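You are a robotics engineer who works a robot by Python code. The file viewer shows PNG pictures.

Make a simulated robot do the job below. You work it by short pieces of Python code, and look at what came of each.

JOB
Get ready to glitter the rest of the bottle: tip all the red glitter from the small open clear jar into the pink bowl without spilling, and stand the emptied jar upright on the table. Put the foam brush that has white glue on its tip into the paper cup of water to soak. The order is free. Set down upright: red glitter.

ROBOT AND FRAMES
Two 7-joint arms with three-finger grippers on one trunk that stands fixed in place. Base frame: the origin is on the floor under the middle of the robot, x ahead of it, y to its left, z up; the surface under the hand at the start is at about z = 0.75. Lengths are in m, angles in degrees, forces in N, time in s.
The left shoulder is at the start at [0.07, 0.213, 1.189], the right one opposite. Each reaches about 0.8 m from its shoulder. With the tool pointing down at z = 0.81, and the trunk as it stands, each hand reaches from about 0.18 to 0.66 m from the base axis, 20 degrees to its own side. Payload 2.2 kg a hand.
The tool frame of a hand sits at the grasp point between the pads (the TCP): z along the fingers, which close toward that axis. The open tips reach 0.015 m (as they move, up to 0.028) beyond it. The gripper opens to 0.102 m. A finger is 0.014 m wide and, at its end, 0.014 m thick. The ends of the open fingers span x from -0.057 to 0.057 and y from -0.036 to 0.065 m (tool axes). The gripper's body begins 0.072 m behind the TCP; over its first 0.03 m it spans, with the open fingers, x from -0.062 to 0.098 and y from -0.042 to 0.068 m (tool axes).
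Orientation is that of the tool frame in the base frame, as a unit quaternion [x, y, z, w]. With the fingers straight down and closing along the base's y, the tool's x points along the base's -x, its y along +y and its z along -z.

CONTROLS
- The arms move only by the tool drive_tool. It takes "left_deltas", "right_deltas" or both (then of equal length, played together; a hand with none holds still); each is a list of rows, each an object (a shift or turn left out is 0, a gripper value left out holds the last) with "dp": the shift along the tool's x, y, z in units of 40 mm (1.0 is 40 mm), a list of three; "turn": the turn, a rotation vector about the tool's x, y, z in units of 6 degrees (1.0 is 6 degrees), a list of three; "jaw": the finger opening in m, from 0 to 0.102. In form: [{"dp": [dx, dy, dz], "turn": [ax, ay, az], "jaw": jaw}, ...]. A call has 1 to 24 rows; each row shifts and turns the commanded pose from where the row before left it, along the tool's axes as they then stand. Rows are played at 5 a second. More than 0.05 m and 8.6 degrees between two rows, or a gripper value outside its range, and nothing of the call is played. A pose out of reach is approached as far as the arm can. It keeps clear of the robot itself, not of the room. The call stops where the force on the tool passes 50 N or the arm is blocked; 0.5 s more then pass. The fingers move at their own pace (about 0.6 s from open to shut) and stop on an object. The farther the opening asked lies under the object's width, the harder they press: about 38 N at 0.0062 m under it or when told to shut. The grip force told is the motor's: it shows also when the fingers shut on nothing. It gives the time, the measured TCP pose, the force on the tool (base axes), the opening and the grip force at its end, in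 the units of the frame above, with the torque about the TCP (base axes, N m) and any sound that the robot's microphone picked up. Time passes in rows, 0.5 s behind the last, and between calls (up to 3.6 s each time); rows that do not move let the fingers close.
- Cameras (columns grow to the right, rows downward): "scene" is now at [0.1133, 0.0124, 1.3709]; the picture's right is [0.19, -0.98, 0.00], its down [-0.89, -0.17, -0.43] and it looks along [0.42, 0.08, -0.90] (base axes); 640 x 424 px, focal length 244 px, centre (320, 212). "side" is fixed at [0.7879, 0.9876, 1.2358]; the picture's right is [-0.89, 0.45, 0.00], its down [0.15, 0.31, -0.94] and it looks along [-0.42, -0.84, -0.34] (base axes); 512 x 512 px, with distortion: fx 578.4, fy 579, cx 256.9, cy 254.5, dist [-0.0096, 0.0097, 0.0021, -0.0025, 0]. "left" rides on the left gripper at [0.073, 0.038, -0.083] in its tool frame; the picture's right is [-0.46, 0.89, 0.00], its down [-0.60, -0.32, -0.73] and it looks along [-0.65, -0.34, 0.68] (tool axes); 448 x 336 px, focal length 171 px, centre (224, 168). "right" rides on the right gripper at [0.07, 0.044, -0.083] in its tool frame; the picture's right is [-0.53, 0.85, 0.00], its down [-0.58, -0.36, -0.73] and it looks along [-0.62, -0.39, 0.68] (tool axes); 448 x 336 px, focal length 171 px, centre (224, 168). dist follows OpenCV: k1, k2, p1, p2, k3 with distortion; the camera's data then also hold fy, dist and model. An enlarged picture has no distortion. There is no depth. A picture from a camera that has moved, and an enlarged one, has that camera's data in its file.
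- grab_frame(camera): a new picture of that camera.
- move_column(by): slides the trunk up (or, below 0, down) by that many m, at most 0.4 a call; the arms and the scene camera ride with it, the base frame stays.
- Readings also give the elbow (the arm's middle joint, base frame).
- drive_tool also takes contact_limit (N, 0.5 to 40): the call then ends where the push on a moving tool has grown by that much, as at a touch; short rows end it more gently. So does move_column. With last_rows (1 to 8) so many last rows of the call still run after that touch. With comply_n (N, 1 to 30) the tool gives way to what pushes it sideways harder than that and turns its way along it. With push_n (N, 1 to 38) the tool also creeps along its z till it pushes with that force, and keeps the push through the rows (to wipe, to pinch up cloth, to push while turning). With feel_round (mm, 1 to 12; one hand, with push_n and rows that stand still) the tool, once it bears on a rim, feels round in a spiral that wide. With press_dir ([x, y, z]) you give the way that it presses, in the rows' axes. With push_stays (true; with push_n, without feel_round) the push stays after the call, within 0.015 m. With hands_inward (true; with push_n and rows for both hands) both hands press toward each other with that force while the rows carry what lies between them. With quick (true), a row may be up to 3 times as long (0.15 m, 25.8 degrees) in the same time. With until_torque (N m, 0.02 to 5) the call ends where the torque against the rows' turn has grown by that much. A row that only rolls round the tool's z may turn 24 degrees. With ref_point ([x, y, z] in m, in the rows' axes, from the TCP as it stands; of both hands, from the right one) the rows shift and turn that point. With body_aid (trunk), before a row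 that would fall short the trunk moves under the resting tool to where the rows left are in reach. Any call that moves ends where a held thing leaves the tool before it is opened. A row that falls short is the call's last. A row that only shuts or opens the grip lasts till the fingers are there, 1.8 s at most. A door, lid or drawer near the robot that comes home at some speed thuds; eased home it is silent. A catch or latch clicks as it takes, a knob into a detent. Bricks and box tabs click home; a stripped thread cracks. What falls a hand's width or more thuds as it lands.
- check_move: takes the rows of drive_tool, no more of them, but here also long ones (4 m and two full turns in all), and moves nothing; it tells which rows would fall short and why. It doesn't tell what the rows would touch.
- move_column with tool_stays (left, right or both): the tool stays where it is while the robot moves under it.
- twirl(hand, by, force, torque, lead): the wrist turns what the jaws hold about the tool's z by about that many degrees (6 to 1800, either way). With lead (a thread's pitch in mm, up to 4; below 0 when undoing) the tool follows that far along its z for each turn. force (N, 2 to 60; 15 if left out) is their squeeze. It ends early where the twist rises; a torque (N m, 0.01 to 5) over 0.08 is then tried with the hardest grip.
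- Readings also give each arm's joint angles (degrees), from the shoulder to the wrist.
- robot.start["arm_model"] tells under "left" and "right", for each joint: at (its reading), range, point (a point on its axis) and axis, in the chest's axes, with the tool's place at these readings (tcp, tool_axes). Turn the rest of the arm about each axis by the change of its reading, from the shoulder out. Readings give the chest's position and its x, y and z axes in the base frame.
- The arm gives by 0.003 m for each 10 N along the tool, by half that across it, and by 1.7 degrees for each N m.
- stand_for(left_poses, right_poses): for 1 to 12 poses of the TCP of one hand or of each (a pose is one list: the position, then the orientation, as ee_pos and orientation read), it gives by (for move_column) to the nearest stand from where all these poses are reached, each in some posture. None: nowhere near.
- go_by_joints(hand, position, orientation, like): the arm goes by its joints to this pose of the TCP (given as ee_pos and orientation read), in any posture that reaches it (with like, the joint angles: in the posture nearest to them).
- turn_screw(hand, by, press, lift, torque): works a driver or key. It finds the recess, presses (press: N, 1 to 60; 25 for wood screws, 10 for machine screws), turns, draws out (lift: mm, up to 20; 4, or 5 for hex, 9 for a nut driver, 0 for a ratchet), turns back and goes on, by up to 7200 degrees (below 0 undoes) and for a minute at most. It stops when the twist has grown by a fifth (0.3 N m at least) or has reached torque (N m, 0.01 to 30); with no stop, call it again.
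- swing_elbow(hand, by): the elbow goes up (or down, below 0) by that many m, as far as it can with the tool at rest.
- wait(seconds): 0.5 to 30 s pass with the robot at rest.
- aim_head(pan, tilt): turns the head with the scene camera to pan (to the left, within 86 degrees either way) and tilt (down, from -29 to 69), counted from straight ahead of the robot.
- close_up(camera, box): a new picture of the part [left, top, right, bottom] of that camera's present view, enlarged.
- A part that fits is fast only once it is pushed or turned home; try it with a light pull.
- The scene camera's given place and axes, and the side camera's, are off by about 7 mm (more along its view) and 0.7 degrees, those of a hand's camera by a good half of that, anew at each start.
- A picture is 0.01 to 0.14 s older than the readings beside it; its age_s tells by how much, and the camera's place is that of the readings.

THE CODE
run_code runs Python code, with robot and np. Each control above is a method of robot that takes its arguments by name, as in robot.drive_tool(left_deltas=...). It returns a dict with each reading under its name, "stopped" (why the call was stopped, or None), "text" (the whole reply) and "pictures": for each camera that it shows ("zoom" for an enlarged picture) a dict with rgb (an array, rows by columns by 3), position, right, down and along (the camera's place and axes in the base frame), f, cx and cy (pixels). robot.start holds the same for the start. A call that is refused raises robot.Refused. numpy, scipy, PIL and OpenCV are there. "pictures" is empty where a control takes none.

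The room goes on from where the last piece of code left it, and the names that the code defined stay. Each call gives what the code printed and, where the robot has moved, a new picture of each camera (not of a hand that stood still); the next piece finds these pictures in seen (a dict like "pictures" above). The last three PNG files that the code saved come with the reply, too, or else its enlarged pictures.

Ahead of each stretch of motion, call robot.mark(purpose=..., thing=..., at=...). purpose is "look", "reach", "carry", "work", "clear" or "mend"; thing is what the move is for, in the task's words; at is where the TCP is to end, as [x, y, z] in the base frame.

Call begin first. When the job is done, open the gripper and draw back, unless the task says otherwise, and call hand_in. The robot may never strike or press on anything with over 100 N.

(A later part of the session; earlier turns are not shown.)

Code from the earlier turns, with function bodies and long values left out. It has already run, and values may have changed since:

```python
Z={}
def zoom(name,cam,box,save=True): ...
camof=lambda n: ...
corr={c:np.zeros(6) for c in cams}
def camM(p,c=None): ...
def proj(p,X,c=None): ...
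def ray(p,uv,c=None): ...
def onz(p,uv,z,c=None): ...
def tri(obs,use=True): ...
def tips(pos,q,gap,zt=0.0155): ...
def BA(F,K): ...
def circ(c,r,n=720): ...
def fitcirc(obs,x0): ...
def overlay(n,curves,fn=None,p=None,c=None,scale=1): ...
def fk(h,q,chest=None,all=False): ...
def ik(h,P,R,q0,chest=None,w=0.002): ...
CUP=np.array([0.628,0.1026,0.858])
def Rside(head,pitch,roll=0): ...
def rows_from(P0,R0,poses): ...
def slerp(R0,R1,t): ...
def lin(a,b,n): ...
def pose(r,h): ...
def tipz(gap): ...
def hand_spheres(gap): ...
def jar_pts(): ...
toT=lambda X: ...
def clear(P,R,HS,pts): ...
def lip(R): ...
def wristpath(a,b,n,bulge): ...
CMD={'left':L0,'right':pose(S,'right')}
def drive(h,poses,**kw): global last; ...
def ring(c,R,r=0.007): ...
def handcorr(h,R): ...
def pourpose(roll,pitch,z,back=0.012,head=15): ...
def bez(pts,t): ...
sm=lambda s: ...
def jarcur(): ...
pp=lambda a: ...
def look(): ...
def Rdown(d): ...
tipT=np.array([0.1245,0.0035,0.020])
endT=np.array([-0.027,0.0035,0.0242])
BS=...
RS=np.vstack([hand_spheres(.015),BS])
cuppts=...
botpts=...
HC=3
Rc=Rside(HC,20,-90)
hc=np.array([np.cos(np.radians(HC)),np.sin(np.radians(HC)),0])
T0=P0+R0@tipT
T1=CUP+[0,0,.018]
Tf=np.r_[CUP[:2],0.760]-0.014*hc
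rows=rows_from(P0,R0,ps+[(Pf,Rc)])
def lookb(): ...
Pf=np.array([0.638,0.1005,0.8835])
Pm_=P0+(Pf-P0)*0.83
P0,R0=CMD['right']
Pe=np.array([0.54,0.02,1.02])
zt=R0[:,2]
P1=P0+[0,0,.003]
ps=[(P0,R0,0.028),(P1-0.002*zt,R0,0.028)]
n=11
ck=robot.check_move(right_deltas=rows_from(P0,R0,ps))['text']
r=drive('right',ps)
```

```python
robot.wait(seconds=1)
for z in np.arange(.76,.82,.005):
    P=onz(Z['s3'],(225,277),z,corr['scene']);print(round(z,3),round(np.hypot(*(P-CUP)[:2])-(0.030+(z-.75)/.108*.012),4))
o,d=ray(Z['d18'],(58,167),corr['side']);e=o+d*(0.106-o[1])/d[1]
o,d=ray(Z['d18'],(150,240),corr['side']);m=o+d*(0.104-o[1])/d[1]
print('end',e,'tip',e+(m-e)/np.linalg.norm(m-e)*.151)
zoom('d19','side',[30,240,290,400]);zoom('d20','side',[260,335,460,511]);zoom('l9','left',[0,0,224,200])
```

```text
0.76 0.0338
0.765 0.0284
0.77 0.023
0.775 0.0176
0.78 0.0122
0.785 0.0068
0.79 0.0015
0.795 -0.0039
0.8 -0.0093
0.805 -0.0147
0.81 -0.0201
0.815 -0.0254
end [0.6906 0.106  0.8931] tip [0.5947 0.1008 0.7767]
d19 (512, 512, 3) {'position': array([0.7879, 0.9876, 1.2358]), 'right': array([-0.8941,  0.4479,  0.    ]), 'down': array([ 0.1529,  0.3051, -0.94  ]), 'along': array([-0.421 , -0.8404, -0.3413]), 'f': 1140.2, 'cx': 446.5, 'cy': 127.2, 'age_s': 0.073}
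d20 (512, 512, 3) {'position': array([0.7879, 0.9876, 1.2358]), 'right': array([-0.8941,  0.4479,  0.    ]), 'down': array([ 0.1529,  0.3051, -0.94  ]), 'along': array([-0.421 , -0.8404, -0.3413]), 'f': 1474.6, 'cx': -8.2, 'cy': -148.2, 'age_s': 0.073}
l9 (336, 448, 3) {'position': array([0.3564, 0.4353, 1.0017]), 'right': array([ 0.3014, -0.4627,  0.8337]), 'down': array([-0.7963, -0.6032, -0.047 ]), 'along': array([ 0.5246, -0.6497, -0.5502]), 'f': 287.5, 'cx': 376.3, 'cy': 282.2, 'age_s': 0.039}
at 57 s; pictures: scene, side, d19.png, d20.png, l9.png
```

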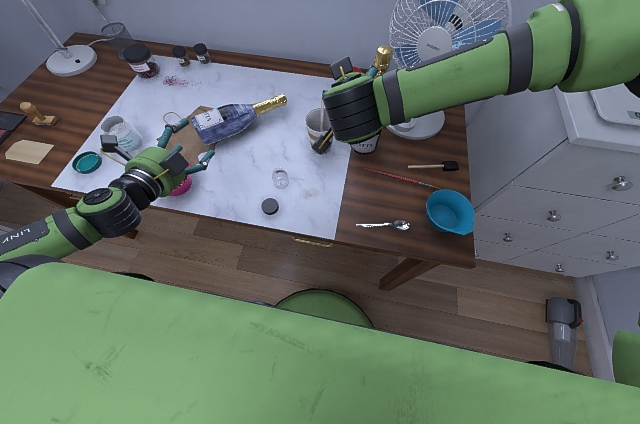

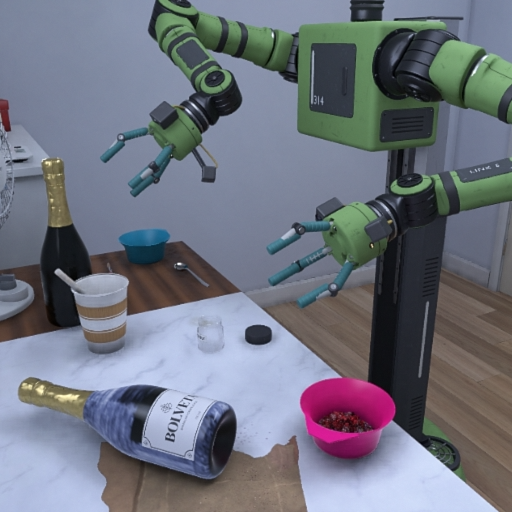

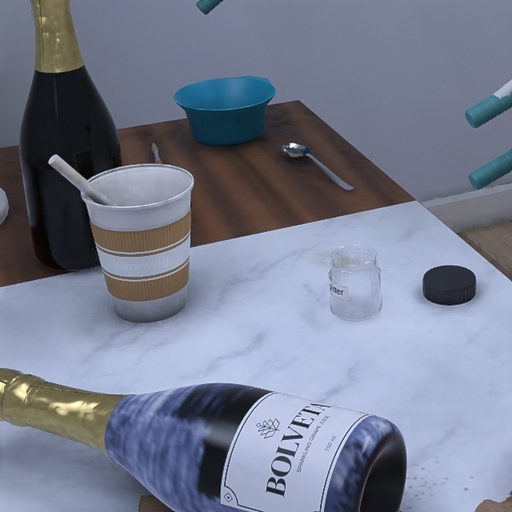

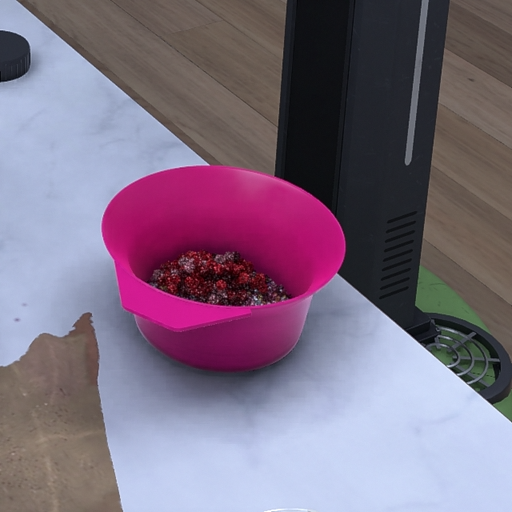

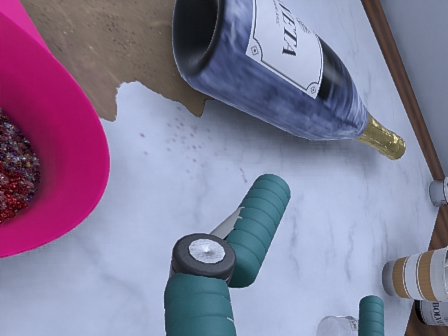

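```python
zoom('d21','side',[45,255,135,320]);zoom('s21','scene',[298,90,346,140]);zoom('l21','left',[245,135,295,190])
```

```text
d21 (512, 512, 3) {'position': array([0.7879, 0.9876, 1.2358]), 'right': array([-0.8941,  0.4479,  0.    ]), 'down': array([ 0.1529,  0.3051, -0.94  ]), 'along': array([-0.421 , -0.8404, -0.3413]), 'f': 3297.2, 'cx': 1205.7, 'cy': 68.9, 'age_s': 0.073}
s21 (424, 640, 3) {'position': array([0.1133, 0.0123, 1.3703]), 'right': array([ 0.1922, -0.9814,  0.    ]), 'down': array([-0.8877, -0.1739, -0.4263]), 'along': array([ 0.4183,  0.082 , -0.9046]), 'f': 2069.9, 'cx': 303.0, 'cy': 1034.6, 'age_s': 0.039}
l21 (336, 448, 3) {'position': array([0.3564, 0.4353, 1.0017]), 'right': array([ 0.3014, -0.4627,  0.8337]), 'down': array([-0.7963, -0.6032, -0.047 ]), 'along': array([ 0.5246, -0.6497, -0.5502]), 'f': 1045.4, 'cx': -57.0, 'cy': 201.6, 'age_s': 0.039}
at 57 s; pictures: d21.png, s21.png, l21.png
```

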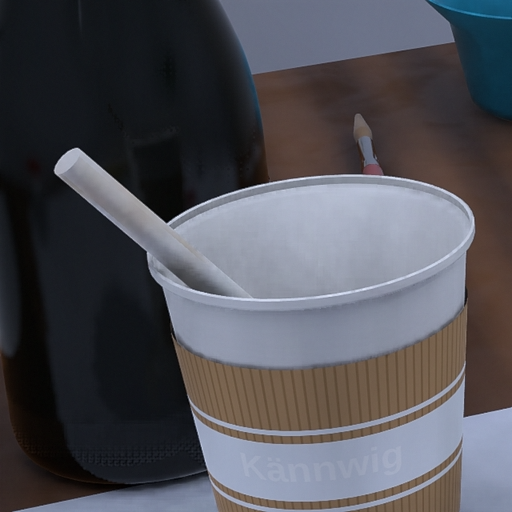

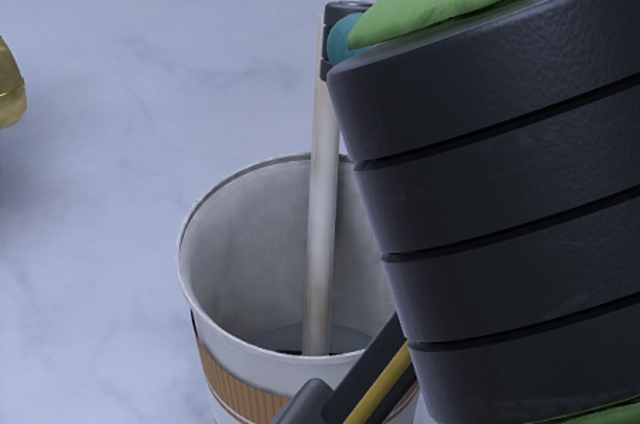

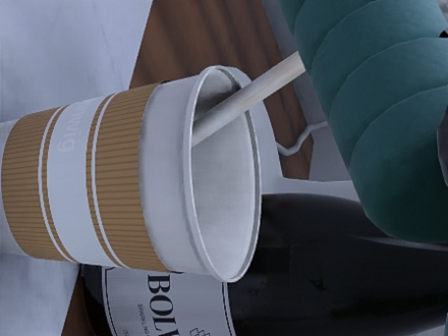

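```python
o1,a=ray(Z['s21'],(327,100),corr['scene']);_,b=ray(Z['s21'],(316,350),corr['scene']);nrm=np.cross(a,b)
def hit(uv):
    o,d=ray(Z['d21'],uv,corr['side']);return o+d*((o1-o)@nrm)/(d@nrm)
e,m=hit((67,161)),hit((218,289));u=(m-e)/np.linalg.norm(m-e)
print(e,m,u,'lean',np.degrees(np.arccos(-u[2])),'neck',e+u*.106,'tip',e+u*.151)
print(tri({'s21':(333,18),'d21':(67,161)}))
print(proj(Z['l21'],np.array([e,m]),handcorr('left',CMD['left'][1])))
for z in np.arange(.78,.805,.003):
    P=onz(Z['s21'],(312,322),z,corr['scene']);print(round(z,3),round(np.hypot(*(P-CUP)[:2])-(0.030+(z-.75)/.108*.012),4))
```

```text
[0.6911 0.1094 0.8954] [0.6551 0.1046 0.8483] [-0.6052 -0.0798 -0.7921] lean 37.61911123620397 neck [0.6269 0.1009 0.8115] tip [0.5997 0.0973 0.7758]
(array([0.6916, 0.109 , 0.896 ]), [np.float64(0.0008362702261601656), np.float64(0.0008362702261603817)])
[[328.4328  51.5908]
 [209.6782 133.0823]]
0.78 0.0142
0.783 0.0109
0.786 0.0077
0.789 0.0045
0.792 0.0012
0.795 -0.002
0.798 -0.0053
0.801 -0.0085
0.804 -0.0118
at 57 s; pictures: none, as the robot has not moved
```

Request:
hand_in()

```text
Handed in.
```

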